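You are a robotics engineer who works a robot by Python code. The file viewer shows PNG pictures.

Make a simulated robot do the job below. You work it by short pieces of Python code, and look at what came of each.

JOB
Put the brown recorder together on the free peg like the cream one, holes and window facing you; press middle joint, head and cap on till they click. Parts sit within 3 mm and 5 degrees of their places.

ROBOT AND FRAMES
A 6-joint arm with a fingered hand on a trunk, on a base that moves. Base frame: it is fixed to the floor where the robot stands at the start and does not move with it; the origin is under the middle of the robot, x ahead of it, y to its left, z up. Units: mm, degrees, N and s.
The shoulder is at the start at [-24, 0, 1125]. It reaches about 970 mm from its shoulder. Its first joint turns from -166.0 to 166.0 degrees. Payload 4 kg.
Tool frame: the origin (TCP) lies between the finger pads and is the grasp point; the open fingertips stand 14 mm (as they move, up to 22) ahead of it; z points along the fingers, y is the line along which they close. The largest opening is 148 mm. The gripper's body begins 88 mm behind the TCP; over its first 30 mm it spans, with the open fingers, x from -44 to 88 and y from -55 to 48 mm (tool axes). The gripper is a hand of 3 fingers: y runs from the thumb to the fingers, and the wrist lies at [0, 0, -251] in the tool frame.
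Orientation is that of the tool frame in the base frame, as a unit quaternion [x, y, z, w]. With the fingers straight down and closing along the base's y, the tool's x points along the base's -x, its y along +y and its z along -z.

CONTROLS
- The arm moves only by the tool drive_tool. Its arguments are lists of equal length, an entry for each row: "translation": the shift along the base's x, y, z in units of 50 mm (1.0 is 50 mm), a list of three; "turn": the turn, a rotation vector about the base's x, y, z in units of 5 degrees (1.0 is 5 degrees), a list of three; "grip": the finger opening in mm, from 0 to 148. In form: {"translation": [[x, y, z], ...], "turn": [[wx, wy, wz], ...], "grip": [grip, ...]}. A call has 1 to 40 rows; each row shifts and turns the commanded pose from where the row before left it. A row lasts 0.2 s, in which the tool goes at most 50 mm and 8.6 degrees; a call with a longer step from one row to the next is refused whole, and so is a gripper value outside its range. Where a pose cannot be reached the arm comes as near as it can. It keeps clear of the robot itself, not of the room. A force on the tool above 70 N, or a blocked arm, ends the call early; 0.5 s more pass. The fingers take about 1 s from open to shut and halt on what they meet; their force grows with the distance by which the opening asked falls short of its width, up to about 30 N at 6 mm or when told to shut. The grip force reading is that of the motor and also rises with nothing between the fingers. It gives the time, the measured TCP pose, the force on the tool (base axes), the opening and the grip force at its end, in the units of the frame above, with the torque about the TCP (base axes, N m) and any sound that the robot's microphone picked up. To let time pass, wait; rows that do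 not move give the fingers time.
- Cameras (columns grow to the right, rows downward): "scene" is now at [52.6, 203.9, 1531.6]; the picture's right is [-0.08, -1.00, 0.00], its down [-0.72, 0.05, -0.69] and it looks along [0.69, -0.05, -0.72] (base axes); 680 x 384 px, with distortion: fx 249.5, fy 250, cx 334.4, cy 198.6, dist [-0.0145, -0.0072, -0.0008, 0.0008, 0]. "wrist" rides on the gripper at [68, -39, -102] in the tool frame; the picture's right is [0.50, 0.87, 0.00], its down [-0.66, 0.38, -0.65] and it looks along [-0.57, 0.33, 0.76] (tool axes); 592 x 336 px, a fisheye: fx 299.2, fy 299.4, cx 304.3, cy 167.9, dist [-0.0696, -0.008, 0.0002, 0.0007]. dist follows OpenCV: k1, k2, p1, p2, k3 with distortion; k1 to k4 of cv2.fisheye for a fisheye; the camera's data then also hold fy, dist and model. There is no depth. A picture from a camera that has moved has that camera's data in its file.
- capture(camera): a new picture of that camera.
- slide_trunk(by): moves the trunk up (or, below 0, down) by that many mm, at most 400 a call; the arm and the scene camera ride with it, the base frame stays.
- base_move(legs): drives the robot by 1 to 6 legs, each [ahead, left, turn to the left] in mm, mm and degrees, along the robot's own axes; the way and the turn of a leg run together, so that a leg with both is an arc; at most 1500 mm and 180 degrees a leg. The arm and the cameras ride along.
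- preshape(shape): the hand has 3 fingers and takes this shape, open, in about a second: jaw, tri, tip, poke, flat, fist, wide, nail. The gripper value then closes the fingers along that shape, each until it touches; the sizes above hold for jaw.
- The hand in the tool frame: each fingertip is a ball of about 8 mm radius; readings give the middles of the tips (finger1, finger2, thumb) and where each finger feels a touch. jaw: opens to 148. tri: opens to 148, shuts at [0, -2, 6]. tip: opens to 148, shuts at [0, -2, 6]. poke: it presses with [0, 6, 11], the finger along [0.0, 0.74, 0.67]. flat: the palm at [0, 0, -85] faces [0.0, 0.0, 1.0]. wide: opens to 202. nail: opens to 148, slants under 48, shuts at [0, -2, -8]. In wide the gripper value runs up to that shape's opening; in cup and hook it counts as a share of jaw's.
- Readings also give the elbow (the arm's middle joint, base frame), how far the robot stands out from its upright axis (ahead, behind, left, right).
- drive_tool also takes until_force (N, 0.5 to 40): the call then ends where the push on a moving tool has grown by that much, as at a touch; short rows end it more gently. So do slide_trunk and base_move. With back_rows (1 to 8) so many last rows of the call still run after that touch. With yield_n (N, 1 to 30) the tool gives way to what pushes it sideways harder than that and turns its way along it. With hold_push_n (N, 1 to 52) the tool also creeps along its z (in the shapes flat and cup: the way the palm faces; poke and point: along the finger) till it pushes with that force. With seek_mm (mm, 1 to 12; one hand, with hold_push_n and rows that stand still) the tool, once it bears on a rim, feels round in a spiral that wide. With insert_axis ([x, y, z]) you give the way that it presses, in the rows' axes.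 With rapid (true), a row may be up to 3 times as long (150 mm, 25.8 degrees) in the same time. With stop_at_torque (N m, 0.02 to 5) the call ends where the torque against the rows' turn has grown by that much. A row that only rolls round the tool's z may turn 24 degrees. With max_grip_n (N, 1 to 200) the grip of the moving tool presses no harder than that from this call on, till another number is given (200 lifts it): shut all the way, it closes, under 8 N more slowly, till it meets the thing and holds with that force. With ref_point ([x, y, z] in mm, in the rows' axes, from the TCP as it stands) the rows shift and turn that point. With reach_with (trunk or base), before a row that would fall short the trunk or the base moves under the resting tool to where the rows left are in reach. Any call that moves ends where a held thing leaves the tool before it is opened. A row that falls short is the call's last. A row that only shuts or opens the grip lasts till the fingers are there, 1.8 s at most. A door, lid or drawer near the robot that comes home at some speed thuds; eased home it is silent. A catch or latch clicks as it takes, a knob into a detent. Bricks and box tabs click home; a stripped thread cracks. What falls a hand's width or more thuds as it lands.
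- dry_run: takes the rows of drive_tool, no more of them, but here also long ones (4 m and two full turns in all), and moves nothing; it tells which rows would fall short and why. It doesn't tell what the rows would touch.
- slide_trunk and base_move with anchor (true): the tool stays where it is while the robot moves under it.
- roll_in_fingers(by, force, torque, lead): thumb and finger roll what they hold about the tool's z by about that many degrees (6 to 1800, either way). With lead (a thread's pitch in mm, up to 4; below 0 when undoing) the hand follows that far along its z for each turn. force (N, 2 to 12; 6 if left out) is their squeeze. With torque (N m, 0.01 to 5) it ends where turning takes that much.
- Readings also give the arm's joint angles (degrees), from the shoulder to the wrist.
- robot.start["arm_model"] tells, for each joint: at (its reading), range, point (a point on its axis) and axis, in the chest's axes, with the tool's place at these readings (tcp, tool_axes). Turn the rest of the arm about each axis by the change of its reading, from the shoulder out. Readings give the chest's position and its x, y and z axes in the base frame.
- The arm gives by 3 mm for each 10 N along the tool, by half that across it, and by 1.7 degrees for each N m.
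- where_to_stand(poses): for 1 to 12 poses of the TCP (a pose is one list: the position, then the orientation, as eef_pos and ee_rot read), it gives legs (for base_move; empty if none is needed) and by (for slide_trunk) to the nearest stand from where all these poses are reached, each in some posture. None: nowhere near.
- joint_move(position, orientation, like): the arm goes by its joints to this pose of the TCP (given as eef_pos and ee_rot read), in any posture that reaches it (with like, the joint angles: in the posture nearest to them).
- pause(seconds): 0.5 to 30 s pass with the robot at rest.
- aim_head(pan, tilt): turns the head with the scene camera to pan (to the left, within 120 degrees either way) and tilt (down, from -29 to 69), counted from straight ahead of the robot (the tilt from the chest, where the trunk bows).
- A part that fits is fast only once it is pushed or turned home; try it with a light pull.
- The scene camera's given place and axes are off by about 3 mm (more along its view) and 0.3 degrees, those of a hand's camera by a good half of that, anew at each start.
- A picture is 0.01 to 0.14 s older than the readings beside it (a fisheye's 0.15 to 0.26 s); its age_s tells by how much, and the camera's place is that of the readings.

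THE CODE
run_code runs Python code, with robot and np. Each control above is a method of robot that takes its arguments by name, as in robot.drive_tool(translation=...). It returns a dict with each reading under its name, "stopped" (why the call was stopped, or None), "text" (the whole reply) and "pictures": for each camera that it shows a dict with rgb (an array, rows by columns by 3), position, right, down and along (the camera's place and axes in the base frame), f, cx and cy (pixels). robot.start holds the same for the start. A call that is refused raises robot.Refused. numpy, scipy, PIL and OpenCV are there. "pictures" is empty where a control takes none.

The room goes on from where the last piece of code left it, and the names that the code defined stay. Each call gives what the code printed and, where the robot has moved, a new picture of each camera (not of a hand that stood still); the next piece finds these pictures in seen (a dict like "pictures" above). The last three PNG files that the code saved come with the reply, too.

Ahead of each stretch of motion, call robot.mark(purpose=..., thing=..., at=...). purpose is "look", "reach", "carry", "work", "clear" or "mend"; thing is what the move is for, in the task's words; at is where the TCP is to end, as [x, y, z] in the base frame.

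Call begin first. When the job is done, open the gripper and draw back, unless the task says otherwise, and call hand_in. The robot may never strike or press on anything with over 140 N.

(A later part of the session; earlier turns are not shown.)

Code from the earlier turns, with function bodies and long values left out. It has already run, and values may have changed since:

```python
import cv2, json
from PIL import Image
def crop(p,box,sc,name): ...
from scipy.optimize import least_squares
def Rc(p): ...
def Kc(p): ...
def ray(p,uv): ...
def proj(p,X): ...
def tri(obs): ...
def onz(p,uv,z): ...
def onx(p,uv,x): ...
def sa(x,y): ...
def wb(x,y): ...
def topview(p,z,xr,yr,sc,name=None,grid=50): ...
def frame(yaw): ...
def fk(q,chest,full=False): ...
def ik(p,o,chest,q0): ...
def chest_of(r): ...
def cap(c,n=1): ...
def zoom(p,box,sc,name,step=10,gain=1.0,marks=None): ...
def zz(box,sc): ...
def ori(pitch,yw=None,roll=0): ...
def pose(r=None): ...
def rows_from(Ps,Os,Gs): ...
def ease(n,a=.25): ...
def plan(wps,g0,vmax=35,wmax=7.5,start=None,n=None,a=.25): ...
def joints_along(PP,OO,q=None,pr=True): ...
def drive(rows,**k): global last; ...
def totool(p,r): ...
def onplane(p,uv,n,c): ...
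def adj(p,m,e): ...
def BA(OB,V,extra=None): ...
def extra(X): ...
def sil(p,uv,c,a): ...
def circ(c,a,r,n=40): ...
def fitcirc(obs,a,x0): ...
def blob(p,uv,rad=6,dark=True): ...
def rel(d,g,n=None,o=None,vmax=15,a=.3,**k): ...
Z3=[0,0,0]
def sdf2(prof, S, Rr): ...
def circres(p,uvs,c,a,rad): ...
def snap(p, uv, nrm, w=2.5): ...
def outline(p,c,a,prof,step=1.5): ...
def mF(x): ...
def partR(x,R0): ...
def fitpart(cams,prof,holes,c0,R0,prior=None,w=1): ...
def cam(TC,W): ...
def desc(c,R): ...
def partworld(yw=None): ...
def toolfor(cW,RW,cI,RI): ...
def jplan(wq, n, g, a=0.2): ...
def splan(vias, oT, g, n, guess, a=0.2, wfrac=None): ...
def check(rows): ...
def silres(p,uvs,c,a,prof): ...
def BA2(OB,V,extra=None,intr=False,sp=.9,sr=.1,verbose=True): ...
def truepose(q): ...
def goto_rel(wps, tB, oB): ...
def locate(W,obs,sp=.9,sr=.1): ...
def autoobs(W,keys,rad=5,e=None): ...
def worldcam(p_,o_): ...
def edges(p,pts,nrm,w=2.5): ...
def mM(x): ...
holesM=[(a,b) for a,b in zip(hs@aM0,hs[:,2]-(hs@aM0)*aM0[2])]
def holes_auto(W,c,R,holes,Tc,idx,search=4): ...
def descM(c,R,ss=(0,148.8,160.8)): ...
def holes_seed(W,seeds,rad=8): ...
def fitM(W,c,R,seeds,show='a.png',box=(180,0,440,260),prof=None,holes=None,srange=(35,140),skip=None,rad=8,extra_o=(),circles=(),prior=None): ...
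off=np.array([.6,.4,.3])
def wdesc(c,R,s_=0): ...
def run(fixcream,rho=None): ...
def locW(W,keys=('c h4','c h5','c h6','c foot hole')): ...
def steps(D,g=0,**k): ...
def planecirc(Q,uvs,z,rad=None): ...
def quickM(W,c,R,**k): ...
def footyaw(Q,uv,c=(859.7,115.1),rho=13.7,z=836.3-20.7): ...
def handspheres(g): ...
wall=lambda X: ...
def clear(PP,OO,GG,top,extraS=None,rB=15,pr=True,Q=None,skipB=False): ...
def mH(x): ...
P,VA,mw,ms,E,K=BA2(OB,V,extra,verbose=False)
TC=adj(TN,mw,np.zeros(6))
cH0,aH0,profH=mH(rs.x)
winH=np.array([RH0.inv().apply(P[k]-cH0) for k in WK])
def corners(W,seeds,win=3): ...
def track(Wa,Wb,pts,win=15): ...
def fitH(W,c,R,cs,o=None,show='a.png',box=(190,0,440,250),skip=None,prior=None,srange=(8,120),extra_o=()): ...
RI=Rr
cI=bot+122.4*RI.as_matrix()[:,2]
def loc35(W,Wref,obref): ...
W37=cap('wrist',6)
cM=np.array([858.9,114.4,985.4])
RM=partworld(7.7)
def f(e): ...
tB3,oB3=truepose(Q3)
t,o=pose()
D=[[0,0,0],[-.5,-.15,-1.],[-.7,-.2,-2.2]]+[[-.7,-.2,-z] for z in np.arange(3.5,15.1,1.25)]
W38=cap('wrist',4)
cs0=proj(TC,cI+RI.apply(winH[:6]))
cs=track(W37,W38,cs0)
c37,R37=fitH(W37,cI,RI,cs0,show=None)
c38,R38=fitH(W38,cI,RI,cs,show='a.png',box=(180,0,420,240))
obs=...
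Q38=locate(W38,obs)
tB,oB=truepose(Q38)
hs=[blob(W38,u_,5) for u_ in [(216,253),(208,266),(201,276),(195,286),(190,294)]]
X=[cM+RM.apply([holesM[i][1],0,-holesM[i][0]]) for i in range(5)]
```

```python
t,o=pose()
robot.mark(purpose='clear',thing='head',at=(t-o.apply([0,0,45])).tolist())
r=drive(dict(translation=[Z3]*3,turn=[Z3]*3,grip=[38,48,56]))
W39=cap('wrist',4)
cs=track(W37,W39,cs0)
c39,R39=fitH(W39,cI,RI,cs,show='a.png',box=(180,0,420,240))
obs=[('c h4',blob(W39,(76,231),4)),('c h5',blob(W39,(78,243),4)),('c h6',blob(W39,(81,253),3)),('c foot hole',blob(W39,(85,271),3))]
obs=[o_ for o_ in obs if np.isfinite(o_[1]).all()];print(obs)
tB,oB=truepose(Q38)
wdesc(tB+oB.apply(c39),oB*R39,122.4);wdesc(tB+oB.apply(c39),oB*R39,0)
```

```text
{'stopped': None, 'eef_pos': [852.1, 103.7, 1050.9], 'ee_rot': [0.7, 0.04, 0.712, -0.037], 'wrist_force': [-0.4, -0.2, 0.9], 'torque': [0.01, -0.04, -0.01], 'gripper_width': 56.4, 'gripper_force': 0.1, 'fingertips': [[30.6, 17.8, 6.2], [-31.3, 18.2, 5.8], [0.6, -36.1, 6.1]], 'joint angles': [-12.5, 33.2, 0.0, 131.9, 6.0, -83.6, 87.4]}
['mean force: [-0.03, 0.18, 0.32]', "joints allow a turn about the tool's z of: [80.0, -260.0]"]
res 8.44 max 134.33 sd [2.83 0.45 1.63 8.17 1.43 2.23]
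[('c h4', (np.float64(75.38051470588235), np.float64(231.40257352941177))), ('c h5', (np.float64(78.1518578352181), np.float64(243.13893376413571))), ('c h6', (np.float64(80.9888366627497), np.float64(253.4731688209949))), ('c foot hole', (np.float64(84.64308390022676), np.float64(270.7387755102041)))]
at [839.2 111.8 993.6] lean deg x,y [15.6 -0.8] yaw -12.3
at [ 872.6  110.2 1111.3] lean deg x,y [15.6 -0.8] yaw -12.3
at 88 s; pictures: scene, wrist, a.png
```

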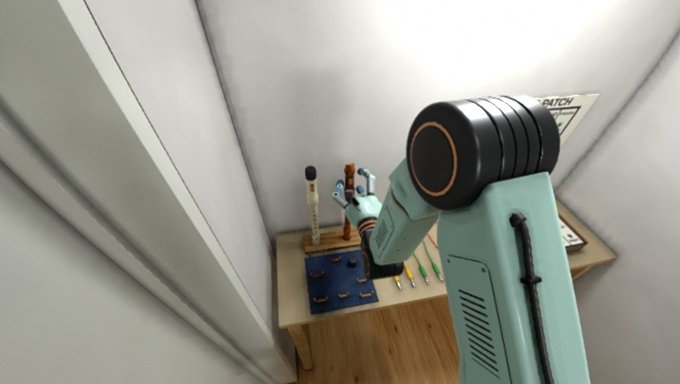

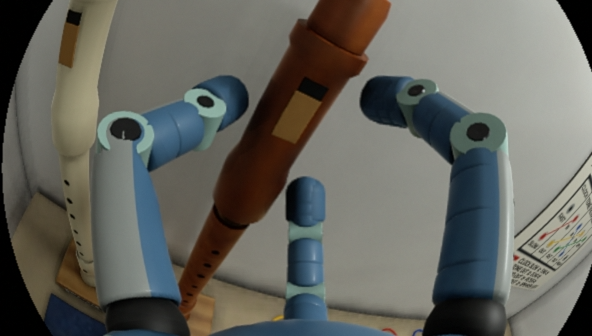

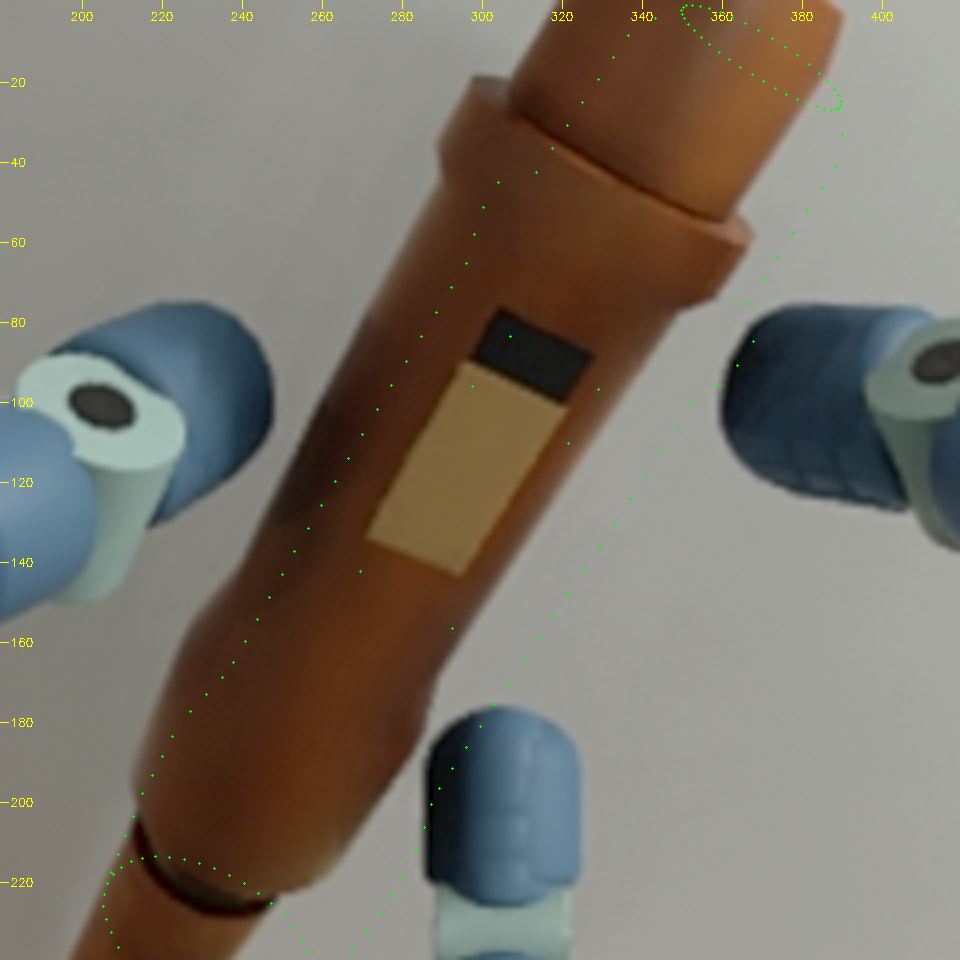

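```python
seed=cs0+[-4.5,-5.5];
def track2(Wa,Wb,pts,seed,win=15):
    ga=cv2.cvtColor(Wa['rgb'],cv2.COLOR_RGB2GRAY);gb=cv2.cvtColor(Wb['rgb'],cv2.COLOR_RGB2GRAY)
    m=np.array(pts).mean(0).astype(int);m2=np.array(seed).mean(0).astype(int)
    k=180/np.percentile(ga[m[1]-12:m[1]+12,m[0]-8:m[0]+8],90);k2=180/np.percentile(gb[m2[1]-12:m2[1]+12,m2[0]-8:m2[0]+8],90)
    u,st,_=cv2.calcOpticalFlowPyrLK(np.clip(ga*k,0,255).astype(np.uint8),np.clip(gb*k2,0,255).astype(np.uint8),np.array(pts,np.float32).reshape(-1,1,2),np.array(seed,np.float32).reshape(-1,1,2),winSize=(win,win),maxLevel=0,flags=cv2.OPTFLOW_USE_INITIAL_FLOW);return u.reshape(-1,2)
m=zz((180,0),4)
seed=np.array([m(*p_) for p_ in [(503,308),(594,355),(463,360),(567,408),(367,539),(460,576)]]).reshape(-1,2) if m.__code__.co_argcount==2 else np.array([m(p_) for p_ in [(503,308),(594,355),(463,360),(567,408),(367,539),(460,576)]]).reshape(-1,2)
cs=track2(W37,W39,cs0,seed,11);print(seed.round(1),cs.round(1))
c39,R39=fitH(W39,c38,R38,cs,show='a.png',box=(180,0,420,240))
Q39=locate(W39,obs+[('stand BR top',(214.3,298.3))]);tB,oB=truepose(Q39)
wdesc(tB+oB.apply(c39),oB*R39,122.4);wdesc(tB+oB.apply(c39),oB*R39,0)
hs=[blob(W39,u_,5) for u_ in [(216,253),(208,266),(201,276),(195,286),(190,294)]]
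print(np.array(hs)-proj(Q39,np.array(X)))
S39=cap('scene',6);zoom(S39,(295,150,385,250),9,'b.png',gain=1.3,marks=proj(S39,np.array([[858.9,114.6,z] for z in range(790,1125,15)])))
```

```text
[[305.4  76.6]
 [328.1  88.4]
 [295.4  89.6]
 [321.4 101.6]
 [271.4 134.4]
 [294.6 143.6]] [[305.2  76.6]
 [329.3  87.8]
 [296.8  90.2]
 [322.1 102. ]
 [270.9 133.7]
 [295.7 144.8]]
res 0.15 max 0.84 sd [0.33 0.22 0.79 0.48 0.55 0.15]
e [ 0.259 -0.517  0.567 -0.084 -0.09   0.035] res [0.4 0.1 0.2 0.2 0.4]
at [859.2 114.6 995.7] lean deg x,y [2.2 2. ] yaw 8.8
at [ 864.   118.8 1117.9] lean deg x,y [2.2 2. ] yaw 8.8
[[-0.088 -0.582]
 [-0.031 -0.971]
 [-0.263 -0.53 ]
 [-0.271 -0.274]
 [-0.425 -0.144]]
at 88 s; pictures: a.png, b.png
```

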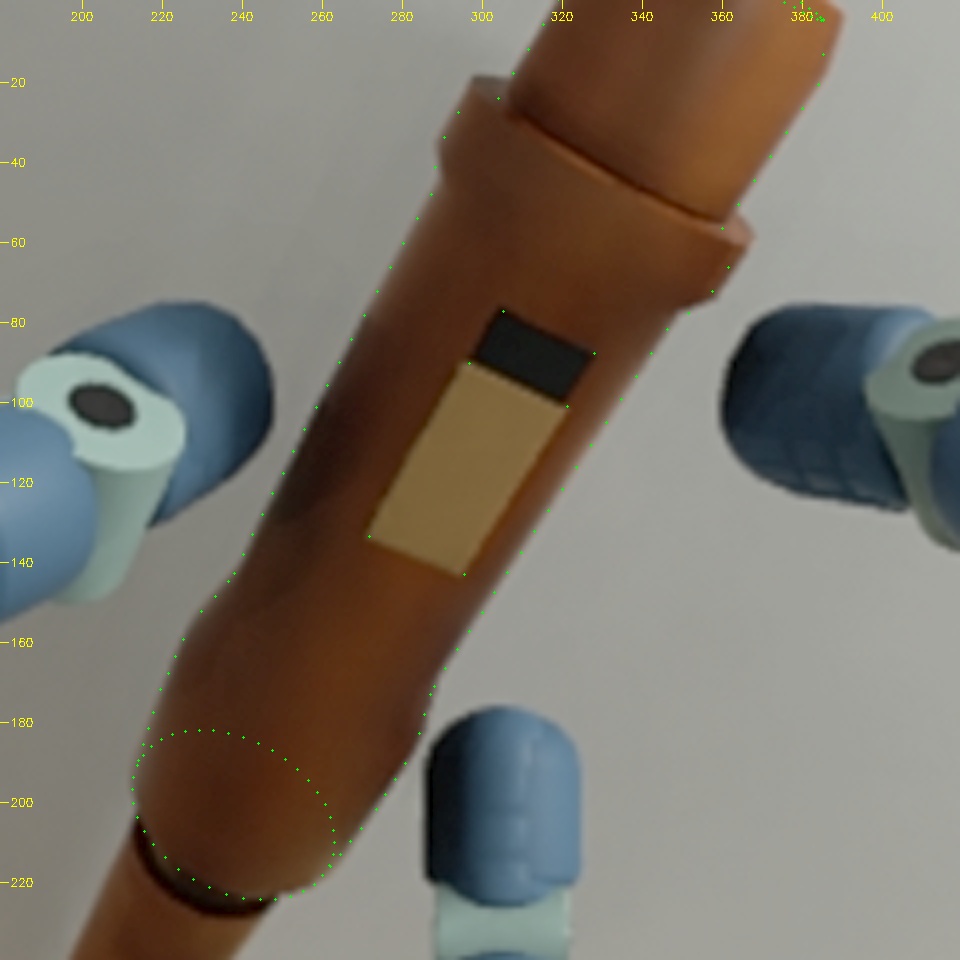

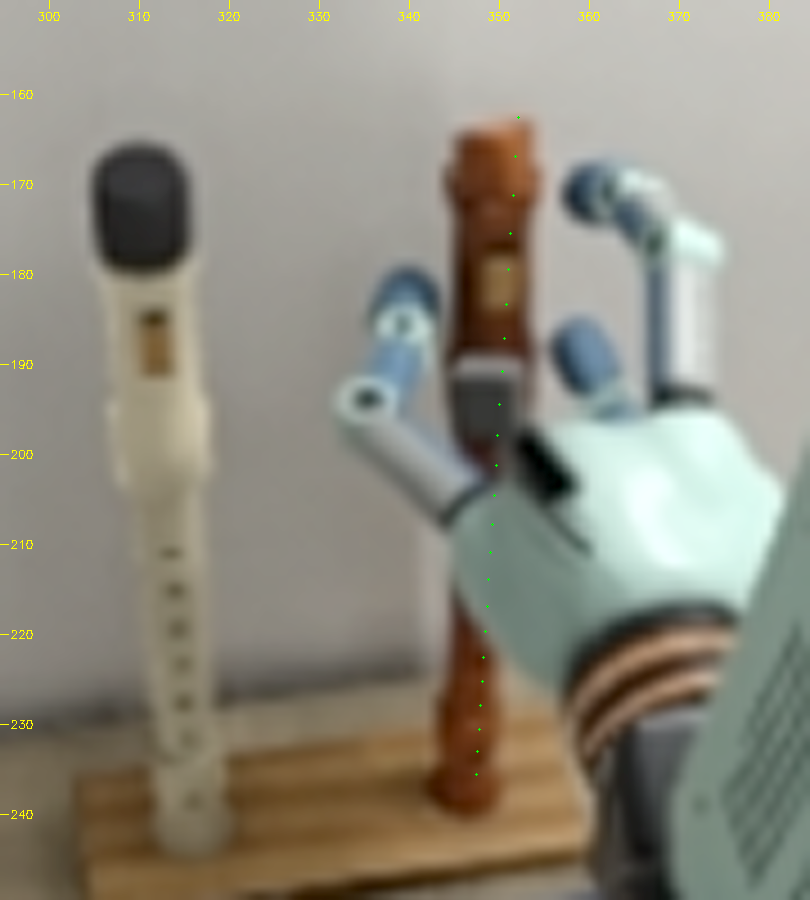

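```python
top=np.array([862.5,118.5,1118.5]);oP=ori(88.5,6.1,-90)
t,o=pose()
vias=[[812,99.5,1056],[797,102,1112],[822,110,1160],top+[0,0,36]-off]
PP,OO,GG,QQ=splan(vias,oP,(56,34),24,[-10,50,0,55,0,70,5],wfrac=[0,.05,.45,.86,1])
cl=clear(PP,OO,GG,1119,rB=19,Q=QQ)
rows=rows_from(PP,OO,GG);check(rows)
print([np.round(np.linalg.norm(w)*5,1) for w in rows['turn']])
```

```text
0 [ 852.  104. 1051.] g56 [ 61.  40.  -4. 982.] [-12.  33. 132.   6. -84.  87.]
1 [ 850.  103. 1051.] g55 [ 64.  41.  -3. 982.] [-12.  33. 132.   6. -84.  87.]
2 [ 845.  103. 1051.] g55 [ 69.  43.  -2. 983.] [-12.  32. 133.   6. -84.  87.]
3 [ 838.  102. 1051.] g54 [ 76.  46.   1. 984.] [-13.  31. 135.   6. -83.  87.]
4 [ 829.  101. 1052.] g53 [ 84.  51.   7. 987.] [-13.  30. 137.   6. -82.  86.]
5 [ 819.  100. 1054.] g52 [ 92.  56.  14. 990.] [-13.  27. 138.   6. -79.  85.]
6 [ 813.  100. 1056.] g51 [ 98.  61.  18. 995.] [-13.  25. 140.   6. -76.  84.]
7 [ 809.  100. 1059.] g50 [ 101.   64.   19. 1002.] [-13.  22. 141.   5. -71.  81.]
8 [ 805.  100. 1067.] g49 [ 102.   68.   19. 1016.] [-12.  17. 141.   5. -62.  77.]
9 [ 802.  100. 1077.] g48 [ 102.   73.   18. 1034.] [-12.  12. 140.   4. -50.  71.]
10 [ 799.  101. 1089.] g47 [ 102.   79.   16. 1052.] [-12.   7. 138.   4. -37.  65.]
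11 [ 798.  101. 1100.] g46 [ 100.   85.   15. 1070.] [-11.   3. 134.   3. -23.  58.]
12 [ 797.  102. 1111.] g45 [  97.   91.   16. 1081.] [-11.   0. 129.   3. -10.  52.]
13 [ 798.  103. 1120.] g43 [  93.   92.   18. 1091.] [-11.  -0. 124.   2.   2.  46.]
14 [ 801.  104. 1132.] g42 [  88.   88.   21. 1103.] [-11.   1. 117.   1.  16.  39.]
15 [ 805.  105. 1143.] g41 [  82.   85.   26. 1116.] [-11.   3. 108.   1.  30.  32.]
16 [ 811.  107. 1152.] g40 [  77.   82.   30. 1127.] [-11.   7.  99.   0.  43.  26.]
17 [ 817.  109. 1158.] g39 [  70.   79.   32. 1135.] [-12.  11.  90.  -0.  54.  21.]
18 [ 824.  110. 1160.] g38 [  63.   74.   31. 1139.] [-12.  15.  82.  -1.  62.  16.]
19 [ 831.  112. 1160.] g37 [  55.   70.   28. 1140.] [-12.  19.  75.  -1.  69.  13.]
20 [ 840.  114. 1159.] g36 [  45.   67.   25. 1141.] [-12.  24.  68.  -1.  75.  10.]
21 [ 849.  116. 1158.] g35 [  34.   65.   23. 1140.] [-12.  27.  63.  -2.  80.   8.]
22 [ 855.  117. 1156.] g34 [  23.   64.   22. 1139.] [-12.  29.  59.  -2.  82.   7.]
23 [ 860.  118. 1155.] g34 [  16.   63.   20. 1138.] [-12.  31.  57.  -2.  83.   6.]
24 [ 862.  118. 1154.] g34 [  13.   63.   19. 1138.] [-12.  31.  56.  -2.  84.   6.]
24 rows; max turn 10.5 max step 12.1
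every row is in reach
fingertips at the last pose, as now bent (base frame): [[876.0, 151.0, 1149.0], [883.0, 89.0, 1149.0], [826.0, 114.0, 1148.0]]
[np.float64(0.2), np.float64(0.6), np.float64(1.1), np.float64(1.7), np.float64(2.4), np.float64(2.5), np.float64(3.5), np.float64(6.0), np.float64(7.8), np.float64(8.9), np.float64(9.4), np.float64(9.1), np.float64(9.0), np.float64(10.1), np.float64(10.5), np.float64(10.1), np.float64(8.9), np.float64(6.8), np.float64(5.6), np.float64(4.6), np.float64(2.9), np.float64(1.6), np.float64(0.8), np.float64(0.3)]
at 88 s; pictures: scene, wrist
```

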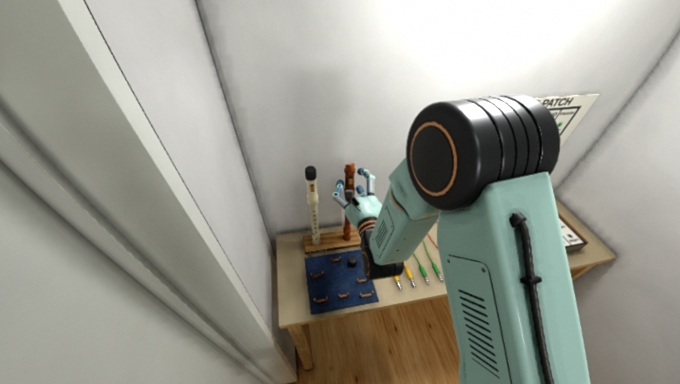

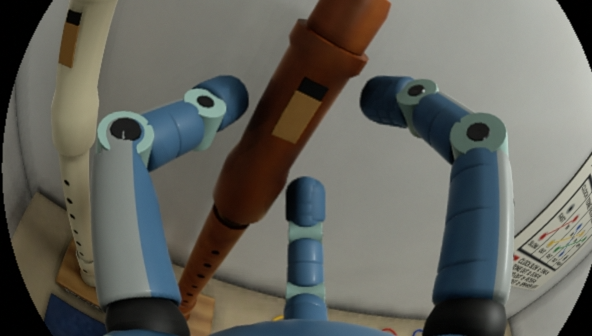

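```python
PP,OO,GG,QQ=splan(vias,oP,(56,34),31,[-10,50,0,55,0,70,5],wfrac=[0,.05,.45,.86,1])
GG=np.interp(np.arange(32),[0,8,31],[56,56,26])
cl=clear(PP,OO,GG,1119,rB=19,Q=QQ,pr=False);print(cl[7:].min(0))
rows=rows_from(PP,OO,GG);print(max(np.linalg.norm(w)*5 for w in rows['turn']))
robot.mark(purpose='reach',thing='head',at=PP[-1].tolist())
r=drive(rows)
W40=cap('wrist',4);S40=cap('scene',4)
Image.fromarray(cv2.resize(W40['rgb'],None,fx=2,fy=2,interpolation=cv2.INTER_CUBIC)).save('a.png')
Q=adj(W40,mw,np.zeros(6));u=proj(Q,top);print(u);x,y=int(u[0]),int(u[1])
zoom(W40,(x-60,y-50,x+60,y+70),8,'b.png',gain=1.5,marks=proj(Q,circ(top,np.array([0,0,1.]),9.7)))
```

```text
[ 13.258  57.059  14.463 991.564]
8.142084302235856
{'stopped': None, 'eef_pos': [862.3, 117.4, 1155.3], 'ee_rot': [0.669, 0.743, 0.012, 0.01], 'wrist_force': [0.0, 0.2, 0.8], 'torque': [0.02, 0.03, -0.02], 'gripper_width': 26.4, 'gripper_force': 0.1, 'fingertips': [[18.2, 10.7, 5.9], [-17.9, 10.3, 6.5], [-0.6, -21.3, 6.1]], 'joint angles': [-12.1, 30.9, 0.0, 56.4, -1.7, 83.5, 6.0]}
["joints allow a turn about the tool's z of: [160.0, -170.0]"]
[303.859 101.501]
at 94 s; pictures: scene, wrist, a.png, b.png
```

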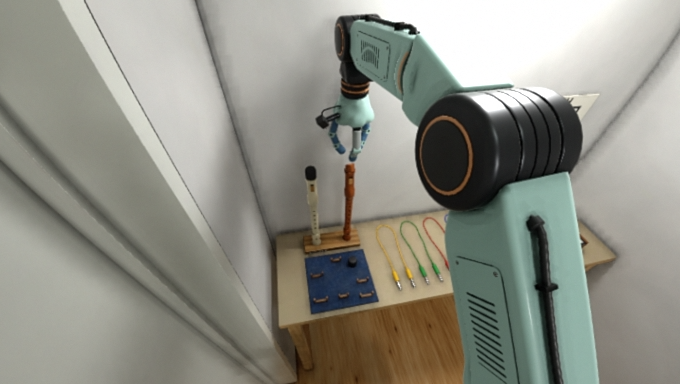

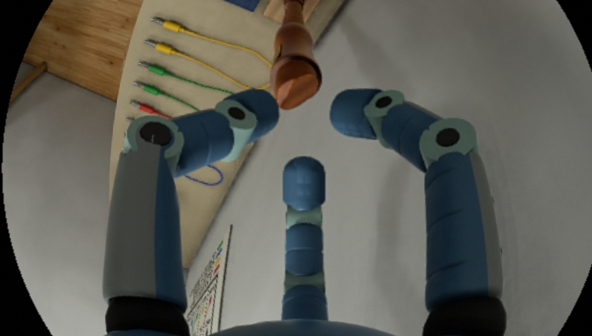

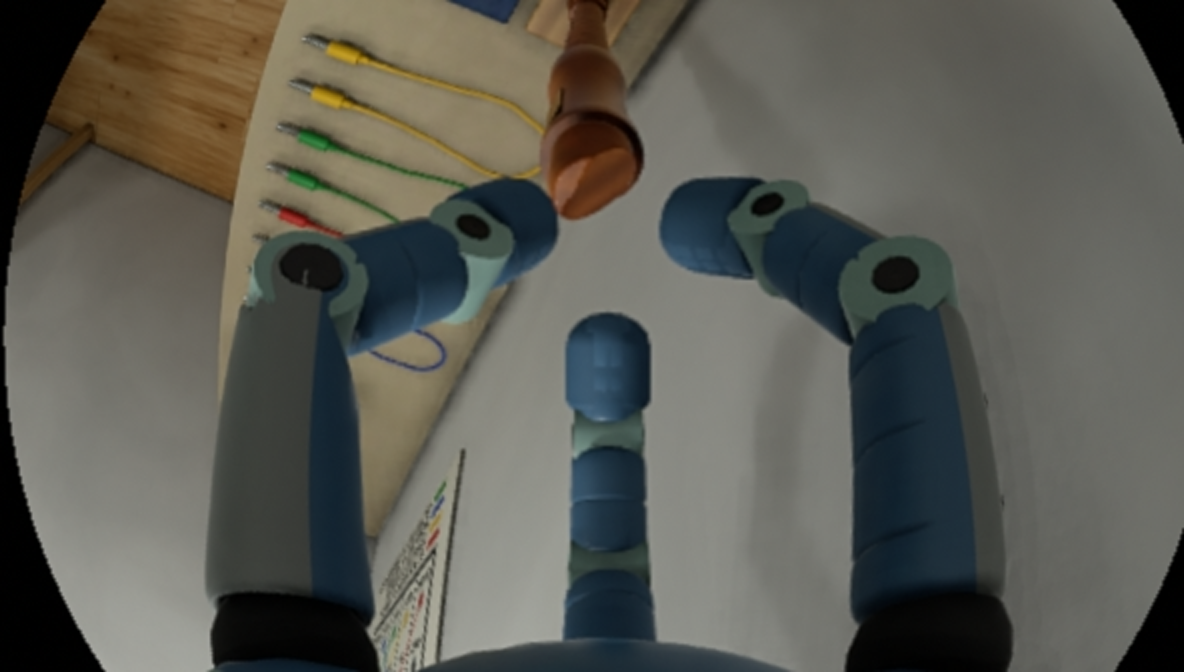

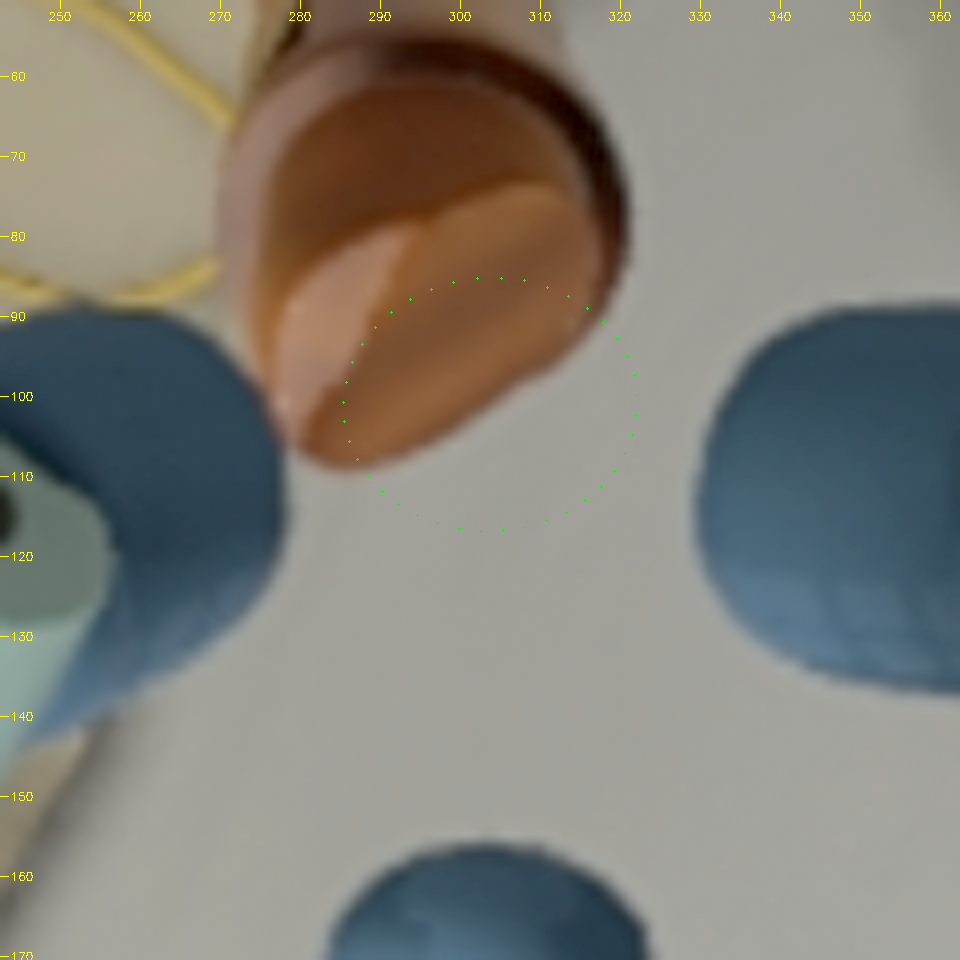

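```python
m=zz((x-60,y-50),8)
def M_(m,pts): return np.array([m(*p_) if m.__code__.co_argcount==2 else m(p_) for p_ in pts]).reshape(-1,2)
uc=M_(m,[(219,230),(222,170),(245,115),(290,72),(350,45),(420,37),(490,48),(550,80),(598,128),(625,185),(630,235),(620,280),(228,300)])
for z in(1093,1094,1095): print(z,planecirc(Q,uc,z,15.36),planecirc(Q,uc,z))
print(Q['position'],truepose(Q)[0])
cW=np.array([862,118.5,1118.5]);aW=np.array([858.9,114.6,996])-cW;aW/=np.linalg.norm(aW)
zoom(W40,(215,0,355,120),7,'a.png',gain=1.6,marks=np.vstack([proj(Q,np.array([P[k] for k in ['mat BR','stand FR top','stand BR top']])),outline(Q,cW,aW,profH,4)]))
zoom(W40,(215,0,355,120),7,'b.png',gain=1.6)
```

```text
1093 (array([857.59, 117.41,   8.  ]), np.float64(0.59)) (array([857.75, 117.16,  15.64]), np.float64(0.57))
1094 (array([857.38, 117.7 ,   8.  ]), np.float64(0.45)) (array([857.49, 117.54,  15.55]), np.float64(0.56))
1095 (array([857.17, 118.  ,   8.  ]), np.float64(0.47)) (array([857.23, 117.91,  15.45]), np.float64(0.56))
[ 814.485  178.866 1256.987] [ 861.632  118.47  1156.643]
at 94 s; pictures: a.png, b.png
```

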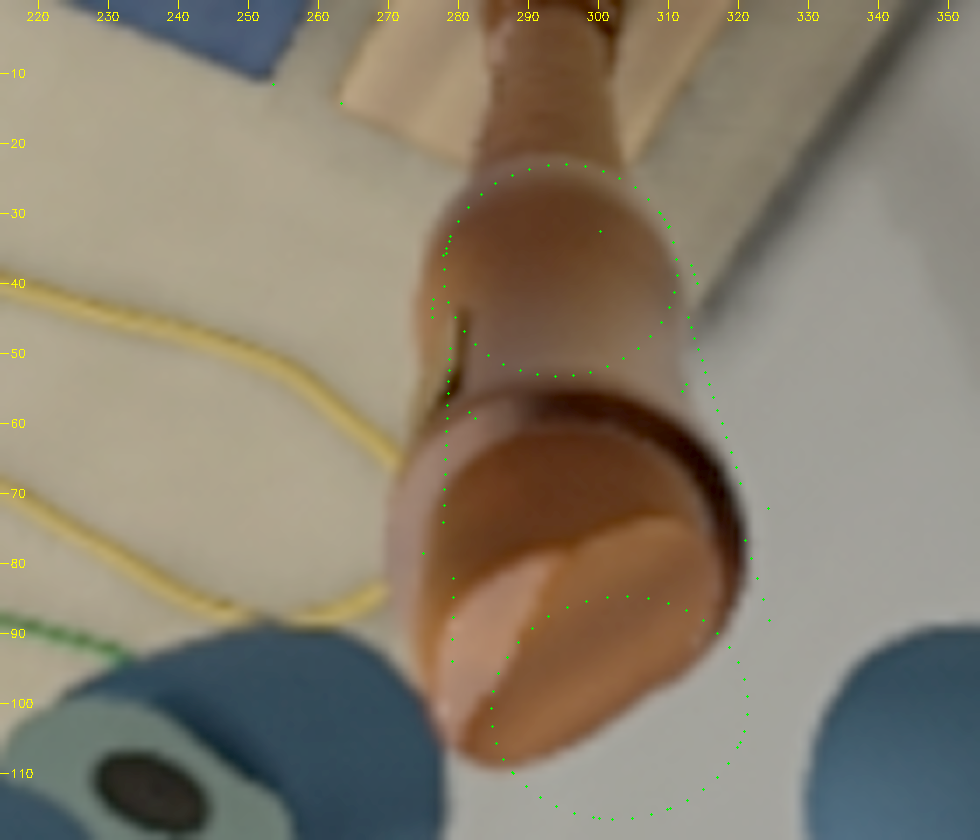

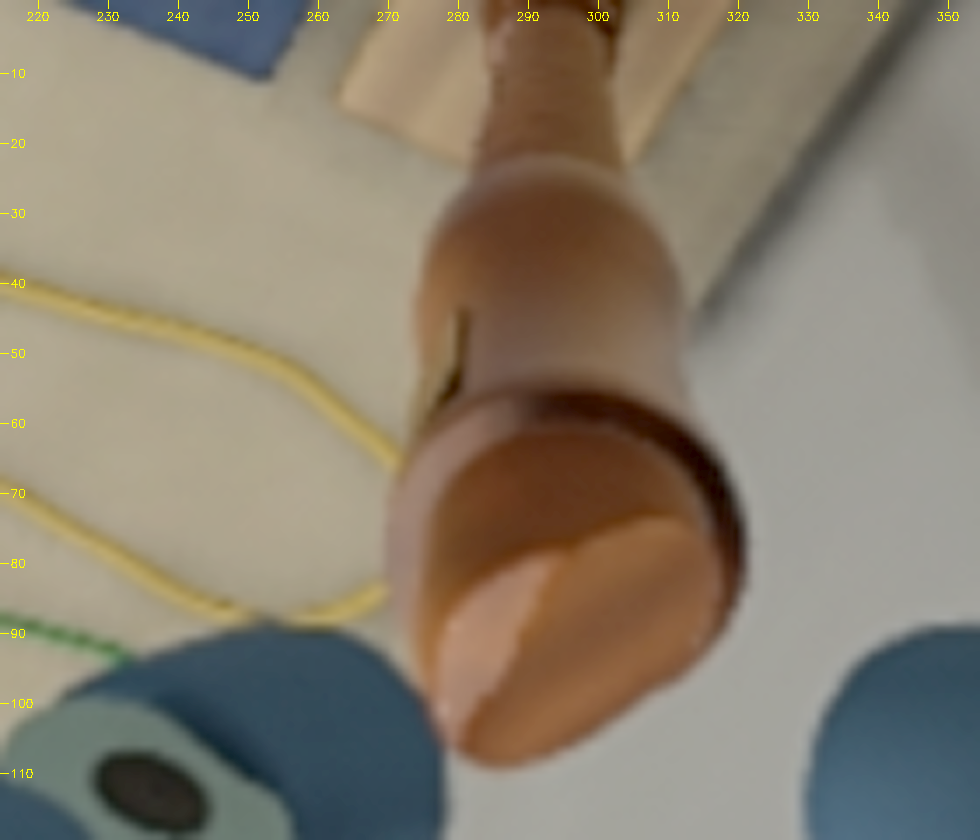

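```python
cc=np.array([857.4,117.7]);m=zz((215,0),7)
pts=M_(m,[(442,640),(465,600),(510,568),(560,552),(610,527),(660,517),(700,535),(722,580),(715,625),(665,680),(590,735),(510,768),(460,748)])
for u_ in pts:
    d=ray(Q,u_);d=d[1] if isinstance(d,tuple) else d;d=np.array(d).ravel();o_=Q['position']
    a_=d[:2]@d[:2];b_=2*(o_[:2]-cc)@d[:2];c_=(o_[:2]-cc)@(o_[:2]-cc)-12.7**2;D_=b_*b_-4*a_*c_
    if D_<0: print(u_.round(),'miss');continue
    s=[o_+d*(-b_+sg*np.sqrt(D_))/(2*a_) for sg in(-1,1)]
    print(u_.round(),[(round(np.degrees(np.arctan2(*(p_[:2]-cc)[::-1]))-8),round(p_[2]-1094,1)) for p_ in s])
print(pose()[1].as_matrix().round(3))
```

```text
[278.  91.] [(158, np.float64(35.2)), (-118, np.float64(2.1))]
[281.  85.] [(150, np.float64(31.1)), (-108, np.float64(-9.4))]
[287.  81.] [(134, np.float64(28.9)), (-87, np.float64(-21.9))]
[295.  78.] [(118, np.float64(27.4)), (-65, np.float64(-28.0))]
[302.  75.] [(102, np.float64(22.0)), (-41, np.float64(-32.3))]
[309.  73.] [(82, np.float64(15.8)), (-15, np.float64(-27.4))]
[315.  76.] [(59, np.float64(11.1)), (13, np.float64(-11.0))]
[318.  82.] miss
[317.  89.] [(57, np.float64(26.5)), (15, np.float64(8.6))]
[310.  97.] [(86, np.float64(43.7)), (-20, np.float64(5.8))]
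[299. 105.] [(110, np.float64(53.9)), (-53, np.float64(9.9))]
[287. 109.] [(131, np.float64(57.3)), (-83, np.float64(16.2))]
[280. 106.] [(147, np.float64(52.7)), (-104, np.float64(16.9))]
[[-0.105  0.994  0.031]
 [ 0.995  0.104  0.004]
 [ 0.001  0.031 -1.   ]]
at 94 s; pictures: none, as the robot has not moved
```

```python
Q40=locate(W40,[('mat BR',(252.3,11.2)),(np.array([858.9,114.6,996.]),tuple(proj(Q,np.array([858.9,114.6,996.]))+[-1.2,-.6]))])
tB,oB=truepose(Q40);cl_=planecirc(Q40,uc,1094,15.36)[0];print(tB,cl_)
oG=ori(89.5,6.1,-90)
goal=np.array([cl_[0],cl_[1],1107.5])
wps=goto_rel([(goal+[.6,0,27],oG,38),(goal,oG,37)],tB,oB)
PP,OO,GG=plan(wps,26,vmax=9,n=9)
clear(PP,OO,GG,1094,rB=15.4)
robot.mark(purpose='reach',thing='head',at=PP[-1].tolist())
r=drive(rows_from(PP,OO,GG),until_force=4)
W41=cap('wrist',4);Q41=adj(W41,mw,np.zeros(6))
zoom(W41,(230,60,380,210),6,'a.png',gain=1.5,marks=proj(Q41,circ(np.array([cl_[0],cl_[1],1094.]),np.array([0,0,1.]),15.36)))
```

```text
e [ 0.802  0.031 -0.038  0.028 -0.082 -0.047] res [0.3 0.1]
[ 862.615  118.572 1156.648] [858.46 117.84   8.  ]
0 [ 862.  117. 1155.] g26 [  14.   67.   45. 1139.] 
1 [ 862.  117. 1153.] g27 [  14.   65.   43. 1137.] 
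2 [ 861.  117. 1148.] g29 [  14.   61.   38. 1132.] 
3 [ 860.  117. 1141.] g33 [  13.   56.   32. 1125.] 
4 [ 859.  117. 1134.] g37 [  12.   51.   25. 1118.] 
5 [ 859.  117. 1127.] g37 [  12.   48.   19. 1111.] 
6 [ 858.  117. 1120.] g37 [  12.   47.   12. 1104.] 
7 [ 858.  117. 1113.] g37 [  12.   45.    6. 1097.] 
8 [ 858.  117. 1108.] g37 [  12.   43.    2. 1092.] 
9 [ 858.  117. 1106.] g37 [  12.   42.    0. 1090.] 
{'stopped': None, 'eef_pos': [857.4, 118.1, 1104.8], 'ee_rot': [0.67, 0.743, 0.001, 0.003], 'wrist_force': [0.3, -0.3, 0.6], 'torque': [0.0, -0.01, 0.0], 'gripper_width': 35.5, 'gripper_force': 0.2, 'fingertips': [[22.9, 13.4, 5.7], [-22.3, 13.1, 6.1], [-0.3, -25.5, 5.9]], 'joint angles': [-12.1, 31.7, 0.0, 63.1, -1.9, 77.6, 6.3]}
["joints allow a turn about the tool's z of: [160.0, -170.0]"]
at 97 s; pictures: scene, wrist, a.png
```

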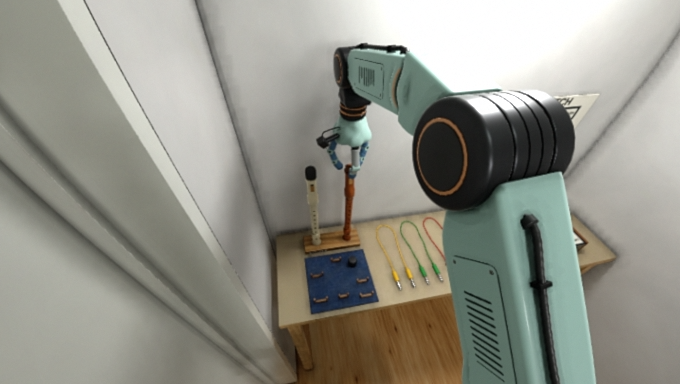

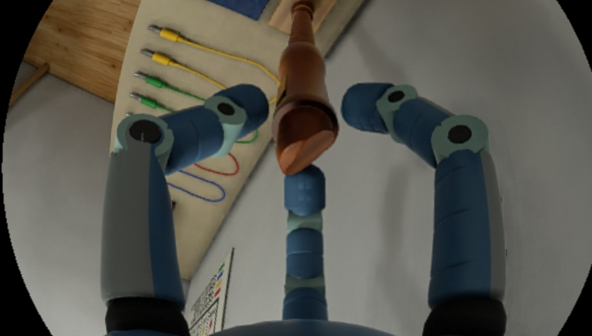

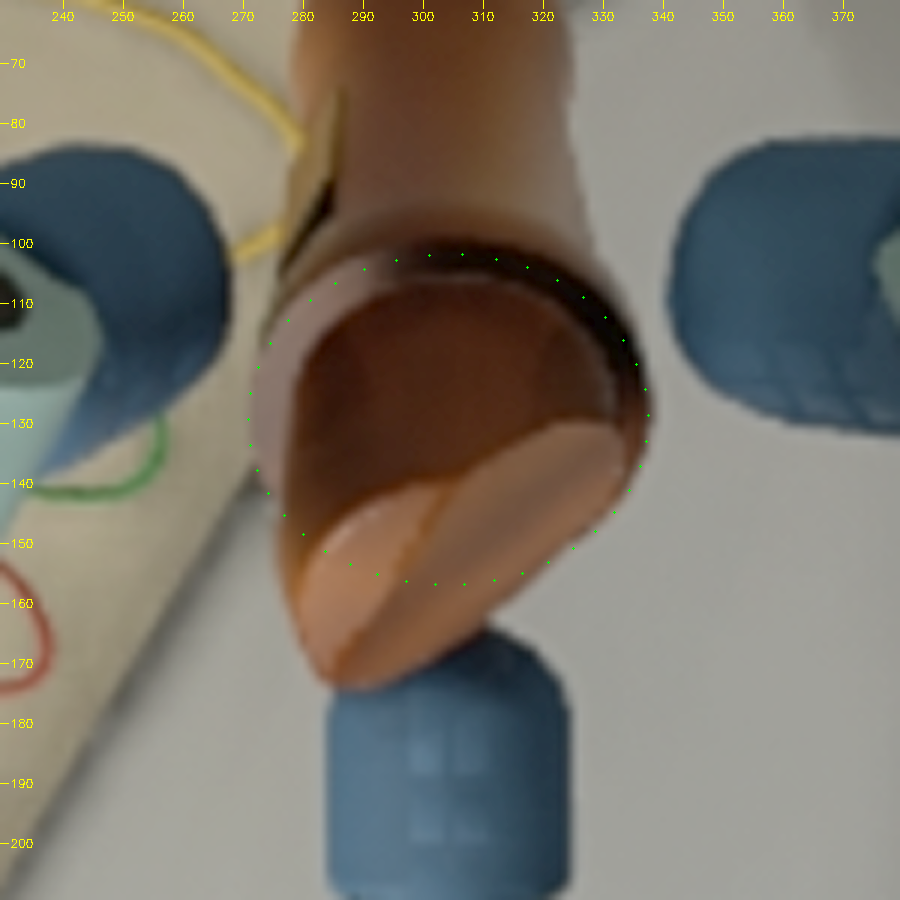

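```python
r=drive(dict(translation=[Z3]*4,turn=[Z3]*4,grip=[24,0,0,0]),max_grip_n=20)
W42=cap('wrist',4)
zoom(W42,(230,0,380,210),5,'a.png',gain=1.5)
m=zz((230,60),6)
uc1=M_(m,[(250,405),(255,355),(280,305),(325,265),(385,243),(460,238),(530,250),(590,285),(635,340),(654,405),(648,455)])
def circ3(q,uvs,R,c0,n):
    n=np.array(n,float)
    def f(c):
        out=[]
        for u_ in uvs:
            d=np.array(ray(q,u_)).ravel()[-3:];s=((c-q['position'])@n)/(d@n);out.append(np.linalg.norm(q['position']+s*d-c)-R)
        return out
    rs=least_squares(f,np.array(c0,float));return rs.x.round(2),np.abs(rs.fun).max().round(2)
print(circ3(cam(TC,W41),uc1,15.36,[0,0,12],[0,0,1]),circ3(cam(TC,W41),uc1,15.6,[0,0,12],[0,0,1]))
```

```text
{'stopped': None, 'eef_pos': [857.3, 117.3, 1107.1], 'ee_rot': [0.669, 0.743, 0.001, 0.004], 'wrist_force': [0.8, -0.3, 2.8], 'torque': [-0.06, -0.08, -0.03], 'gripper_width': 23.5, 'gripper_force': 10.3, 'fingertips': [[16.4, 8.7, 4.5], [-14.4, 7.2, 5.6], [-1.1, -18.5, 4.9]], 'joint angles': [-12.1, 31.6, 0.0, 63.1, -1.9, 77.6, 6.3]}
['mean force: [0.22, -0.13, 1.03]', 'touch: [[12.3, 5.9, 7.7], [-11.3, 7.5, 9.9], [-0.4, -13.0, 6.4]]', "joints allow a turn about the tool's z of: [160.0, -170.0]"]
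(array([ 0.56, -0.34, 10.91]), np.float64(0.38)) (array([-0.45,  0.24, 12.67]), np.float64(0.38))
at 99 s; pictures: scene, wrist, a.png
```

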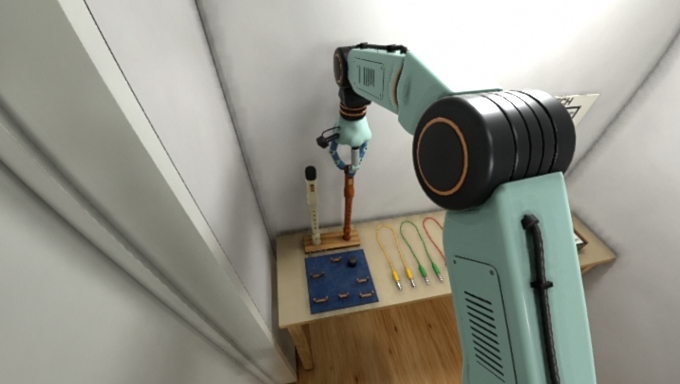

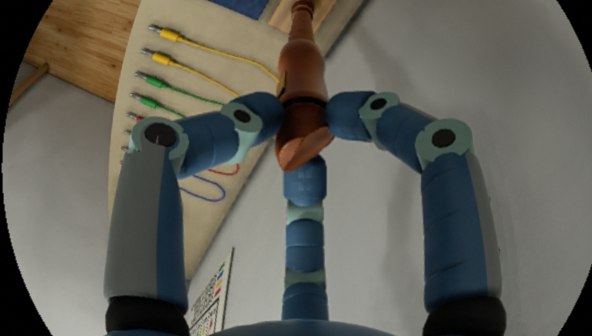

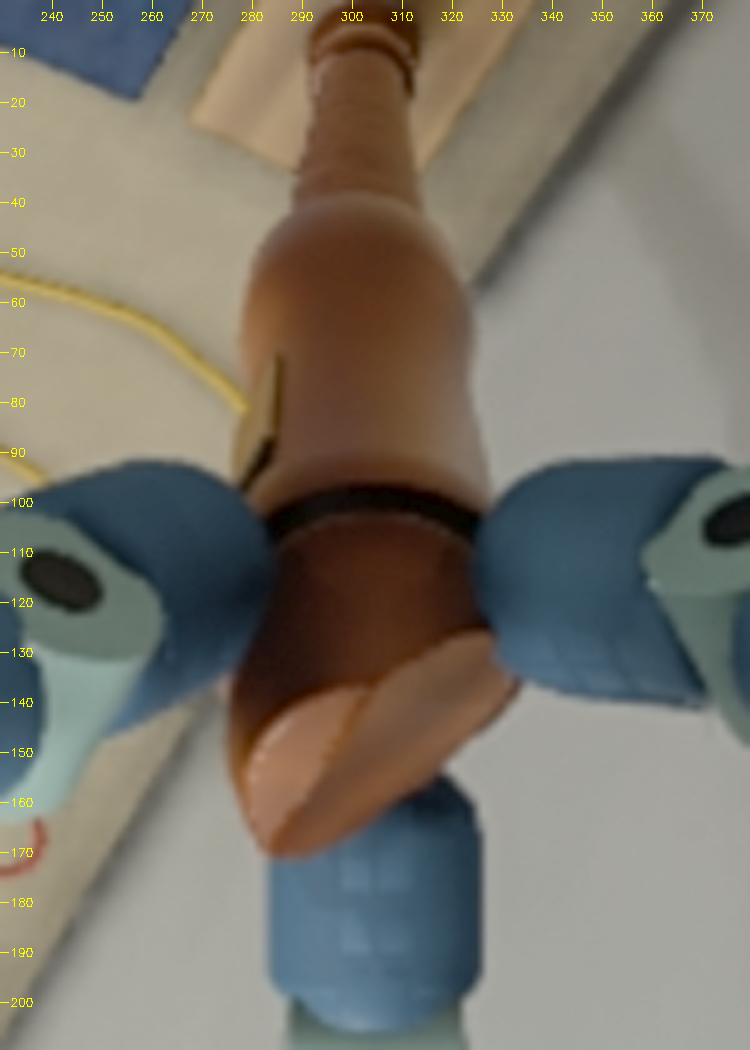

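```python
t,o=pose()
robot.mark(purpose='work',thing='head',at=(t+[.8,-3.5,-11]).tolist())
D=np.array([[0,0,0],[.3,-1.3,-.3],[.6,-2.7,-1.],[.8,-3.5,-2.2]]+[[.8,-3.5,-z] for z in np.arange(4.2,22.3,2.)])
n=len(D)-1
r=drive(dict(translation=(np.diff(D,axis=0)/50).tolist(),turn=[[0,0,-.1]]*3+[Z3]*(n-3),grip=[0]*n),until_force=30)
W43=cap('wrist',4);S43=cap('scene',4)
zoom(W43,(230,0,380,210),5,'a.png',gain=1.5)
zoom(S43,(295,150,385,250),9,'b.png',gain=1.3)
```

```text
{'stopped': None, 'eef_pos': [858.9, 113.1, 1095.0], 'ee_rot': [0.679, 0.734, 0.007, 0.007], 'wrist_force': [2.1, 0.6, 24.0], 'torque': [0.12, -0.26, 0.0], 'gripper_width': 23.4, 'gripper_force': 19.4, 'fingertips': [[15.9, 7.9, 4.5], [-14.4, 7.2, 5.6], [0.9, -17.5, 5.1]], 'joint angles': [-11.6, 31.7, 0.0, 64.8, -1.8, 75.1, 7.2]}
['touch: [[13.8, 5.9, 10.9], [-11.9, 7.2, 12.3], [0.4, -13.0, 5.0]]', "joints allow a turn about the tool's z of: [160.0, -180.0]", 'heard: snap']
at 101 s; pictures: scene, wrist, a.png, b.png
```

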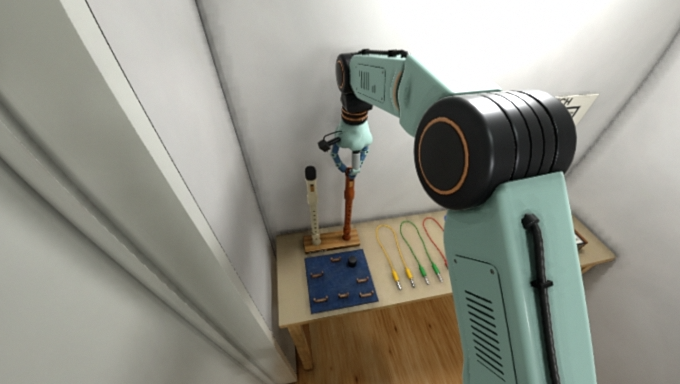

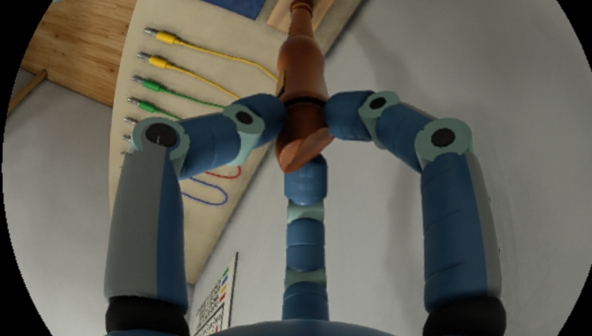

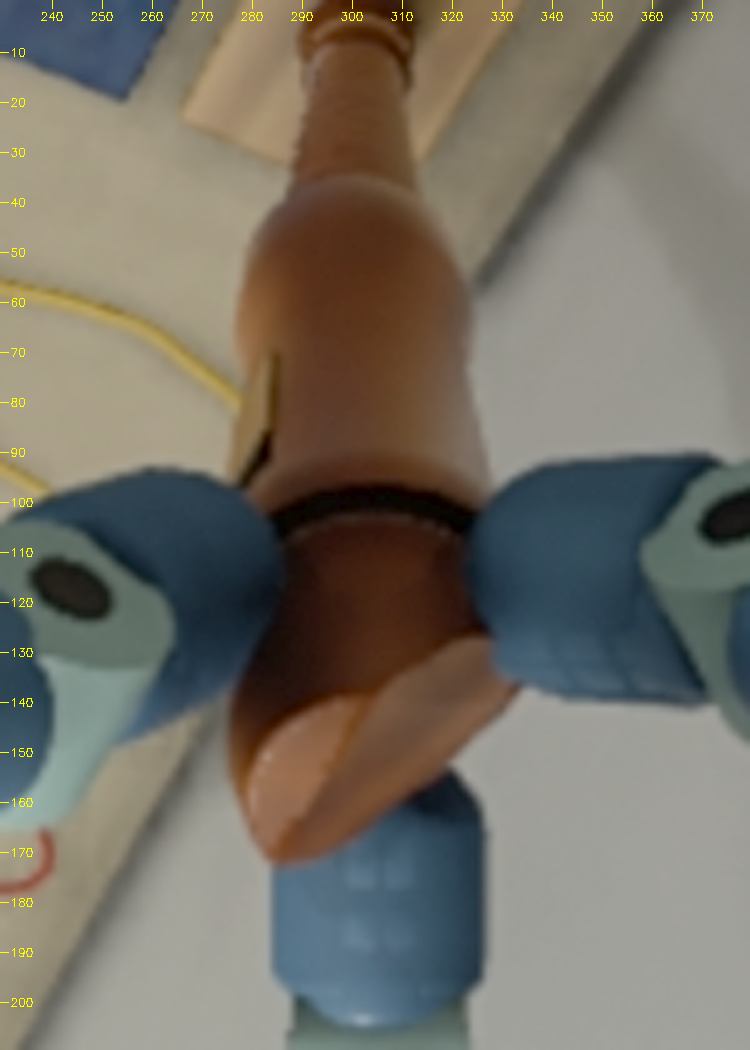

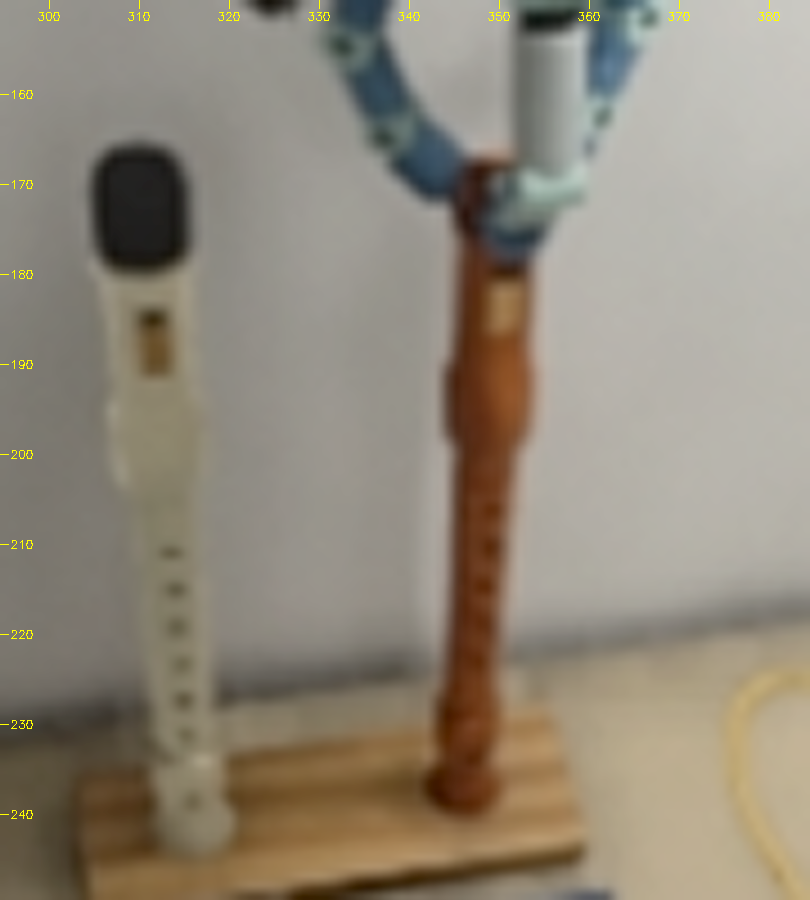

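```python
print({k:P[k].round(1).tolist() for k in ['cap top','pin FL','pin NL','pin NR','pin FR','mat BR','mat FR']})
zoom(S43,(300,240,385,320),10,'a.png',gain=1.5)
t,o=pose();tc=t+[0,0,-8.]   # the commanded pose lies about 8 mm lower while the arm presses
oC=ori(89.5,6.1,-90)
capT=np.array([757.3,106.6,794.2])
wps=[(t+[0,0,3],o,36),(t+[-2,0,22],o,46),(t+[-45,-3,36],oC,50),(np.array([772,107,1075.]),oC,52),(np.array([757,106,960.]),oC,52),(capT+[0,0,40]-off,oC,52)]
PP,OO,GG=plan(wps,23,vmax=30,start=(tc,o),a=.2)
cl=clear(PP,OO,GG,1108,rB=16);rows=rows_from(PP,OO,GG)
```

```text
{'cap top': [757.4, 106.6, 794.3], 'pin FL': [689.2, 98.0, 787.9], 'pin NL': [642.4, 96.0, 788.2], 'pin NR': [646.4, 58.8, 788.3], 'pin FR': [692.7, 66.0, 787.5], 'mat BR': [813.0, 61.1, 765.6], 'mat FR': [625.4, 41.1, 765.2]}
0 [ 859.  113. 1087.] g23 [  15.   42.   -9. 1071.] 
1 [ 859.  113. 1094.] g31 [  15.   43.   -5. 1077.] 
2 [ 858.  113. 1111.] g42 [  16.   47.   -0. 1095.] 
3 [ 844.  112. 1125.] g47 [  29.   44.    5. 1109.] 
4 [ 813.  110. 1131.] g50 [  59.   47.   21. 1115.] 
5 [ 791.  108. 1115.] g50 [  80.   49.   34. 1098.] 
6 [ 775.  107. 1085.] g51 [  96.   48.   47. 1068.] 
7 [ 768.  107. 1058.] g52 [ 104.   52.   51. 1041.] 
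8 [ 763.  106. 1029.] g52 [ 109.   56.   37. 1013.] 
9 [759. 106. 999.] g52 [112.  59.  35. 983.] 
10 [757. 106. 969.] g52 [114.  60.  37. 953.] 
11 [757. 106. 940.] g52 [115.  61.  37. 924.] 
12 [757. 106. 911.] g52 [115.  61.  37. 895.] 
13 [757. 106. 882.] g52 [115.  61.  34. 866.] 
14 [757. 106. 857.] g52 [115.  61.  30. 841.] 
15 [757. 106. 841.] g52 [115.  61.  30. 825.] 
16 [757. 106. 834.] g52 [115.  61.  30. 818.]
at 101 s; pictures: a.png
```

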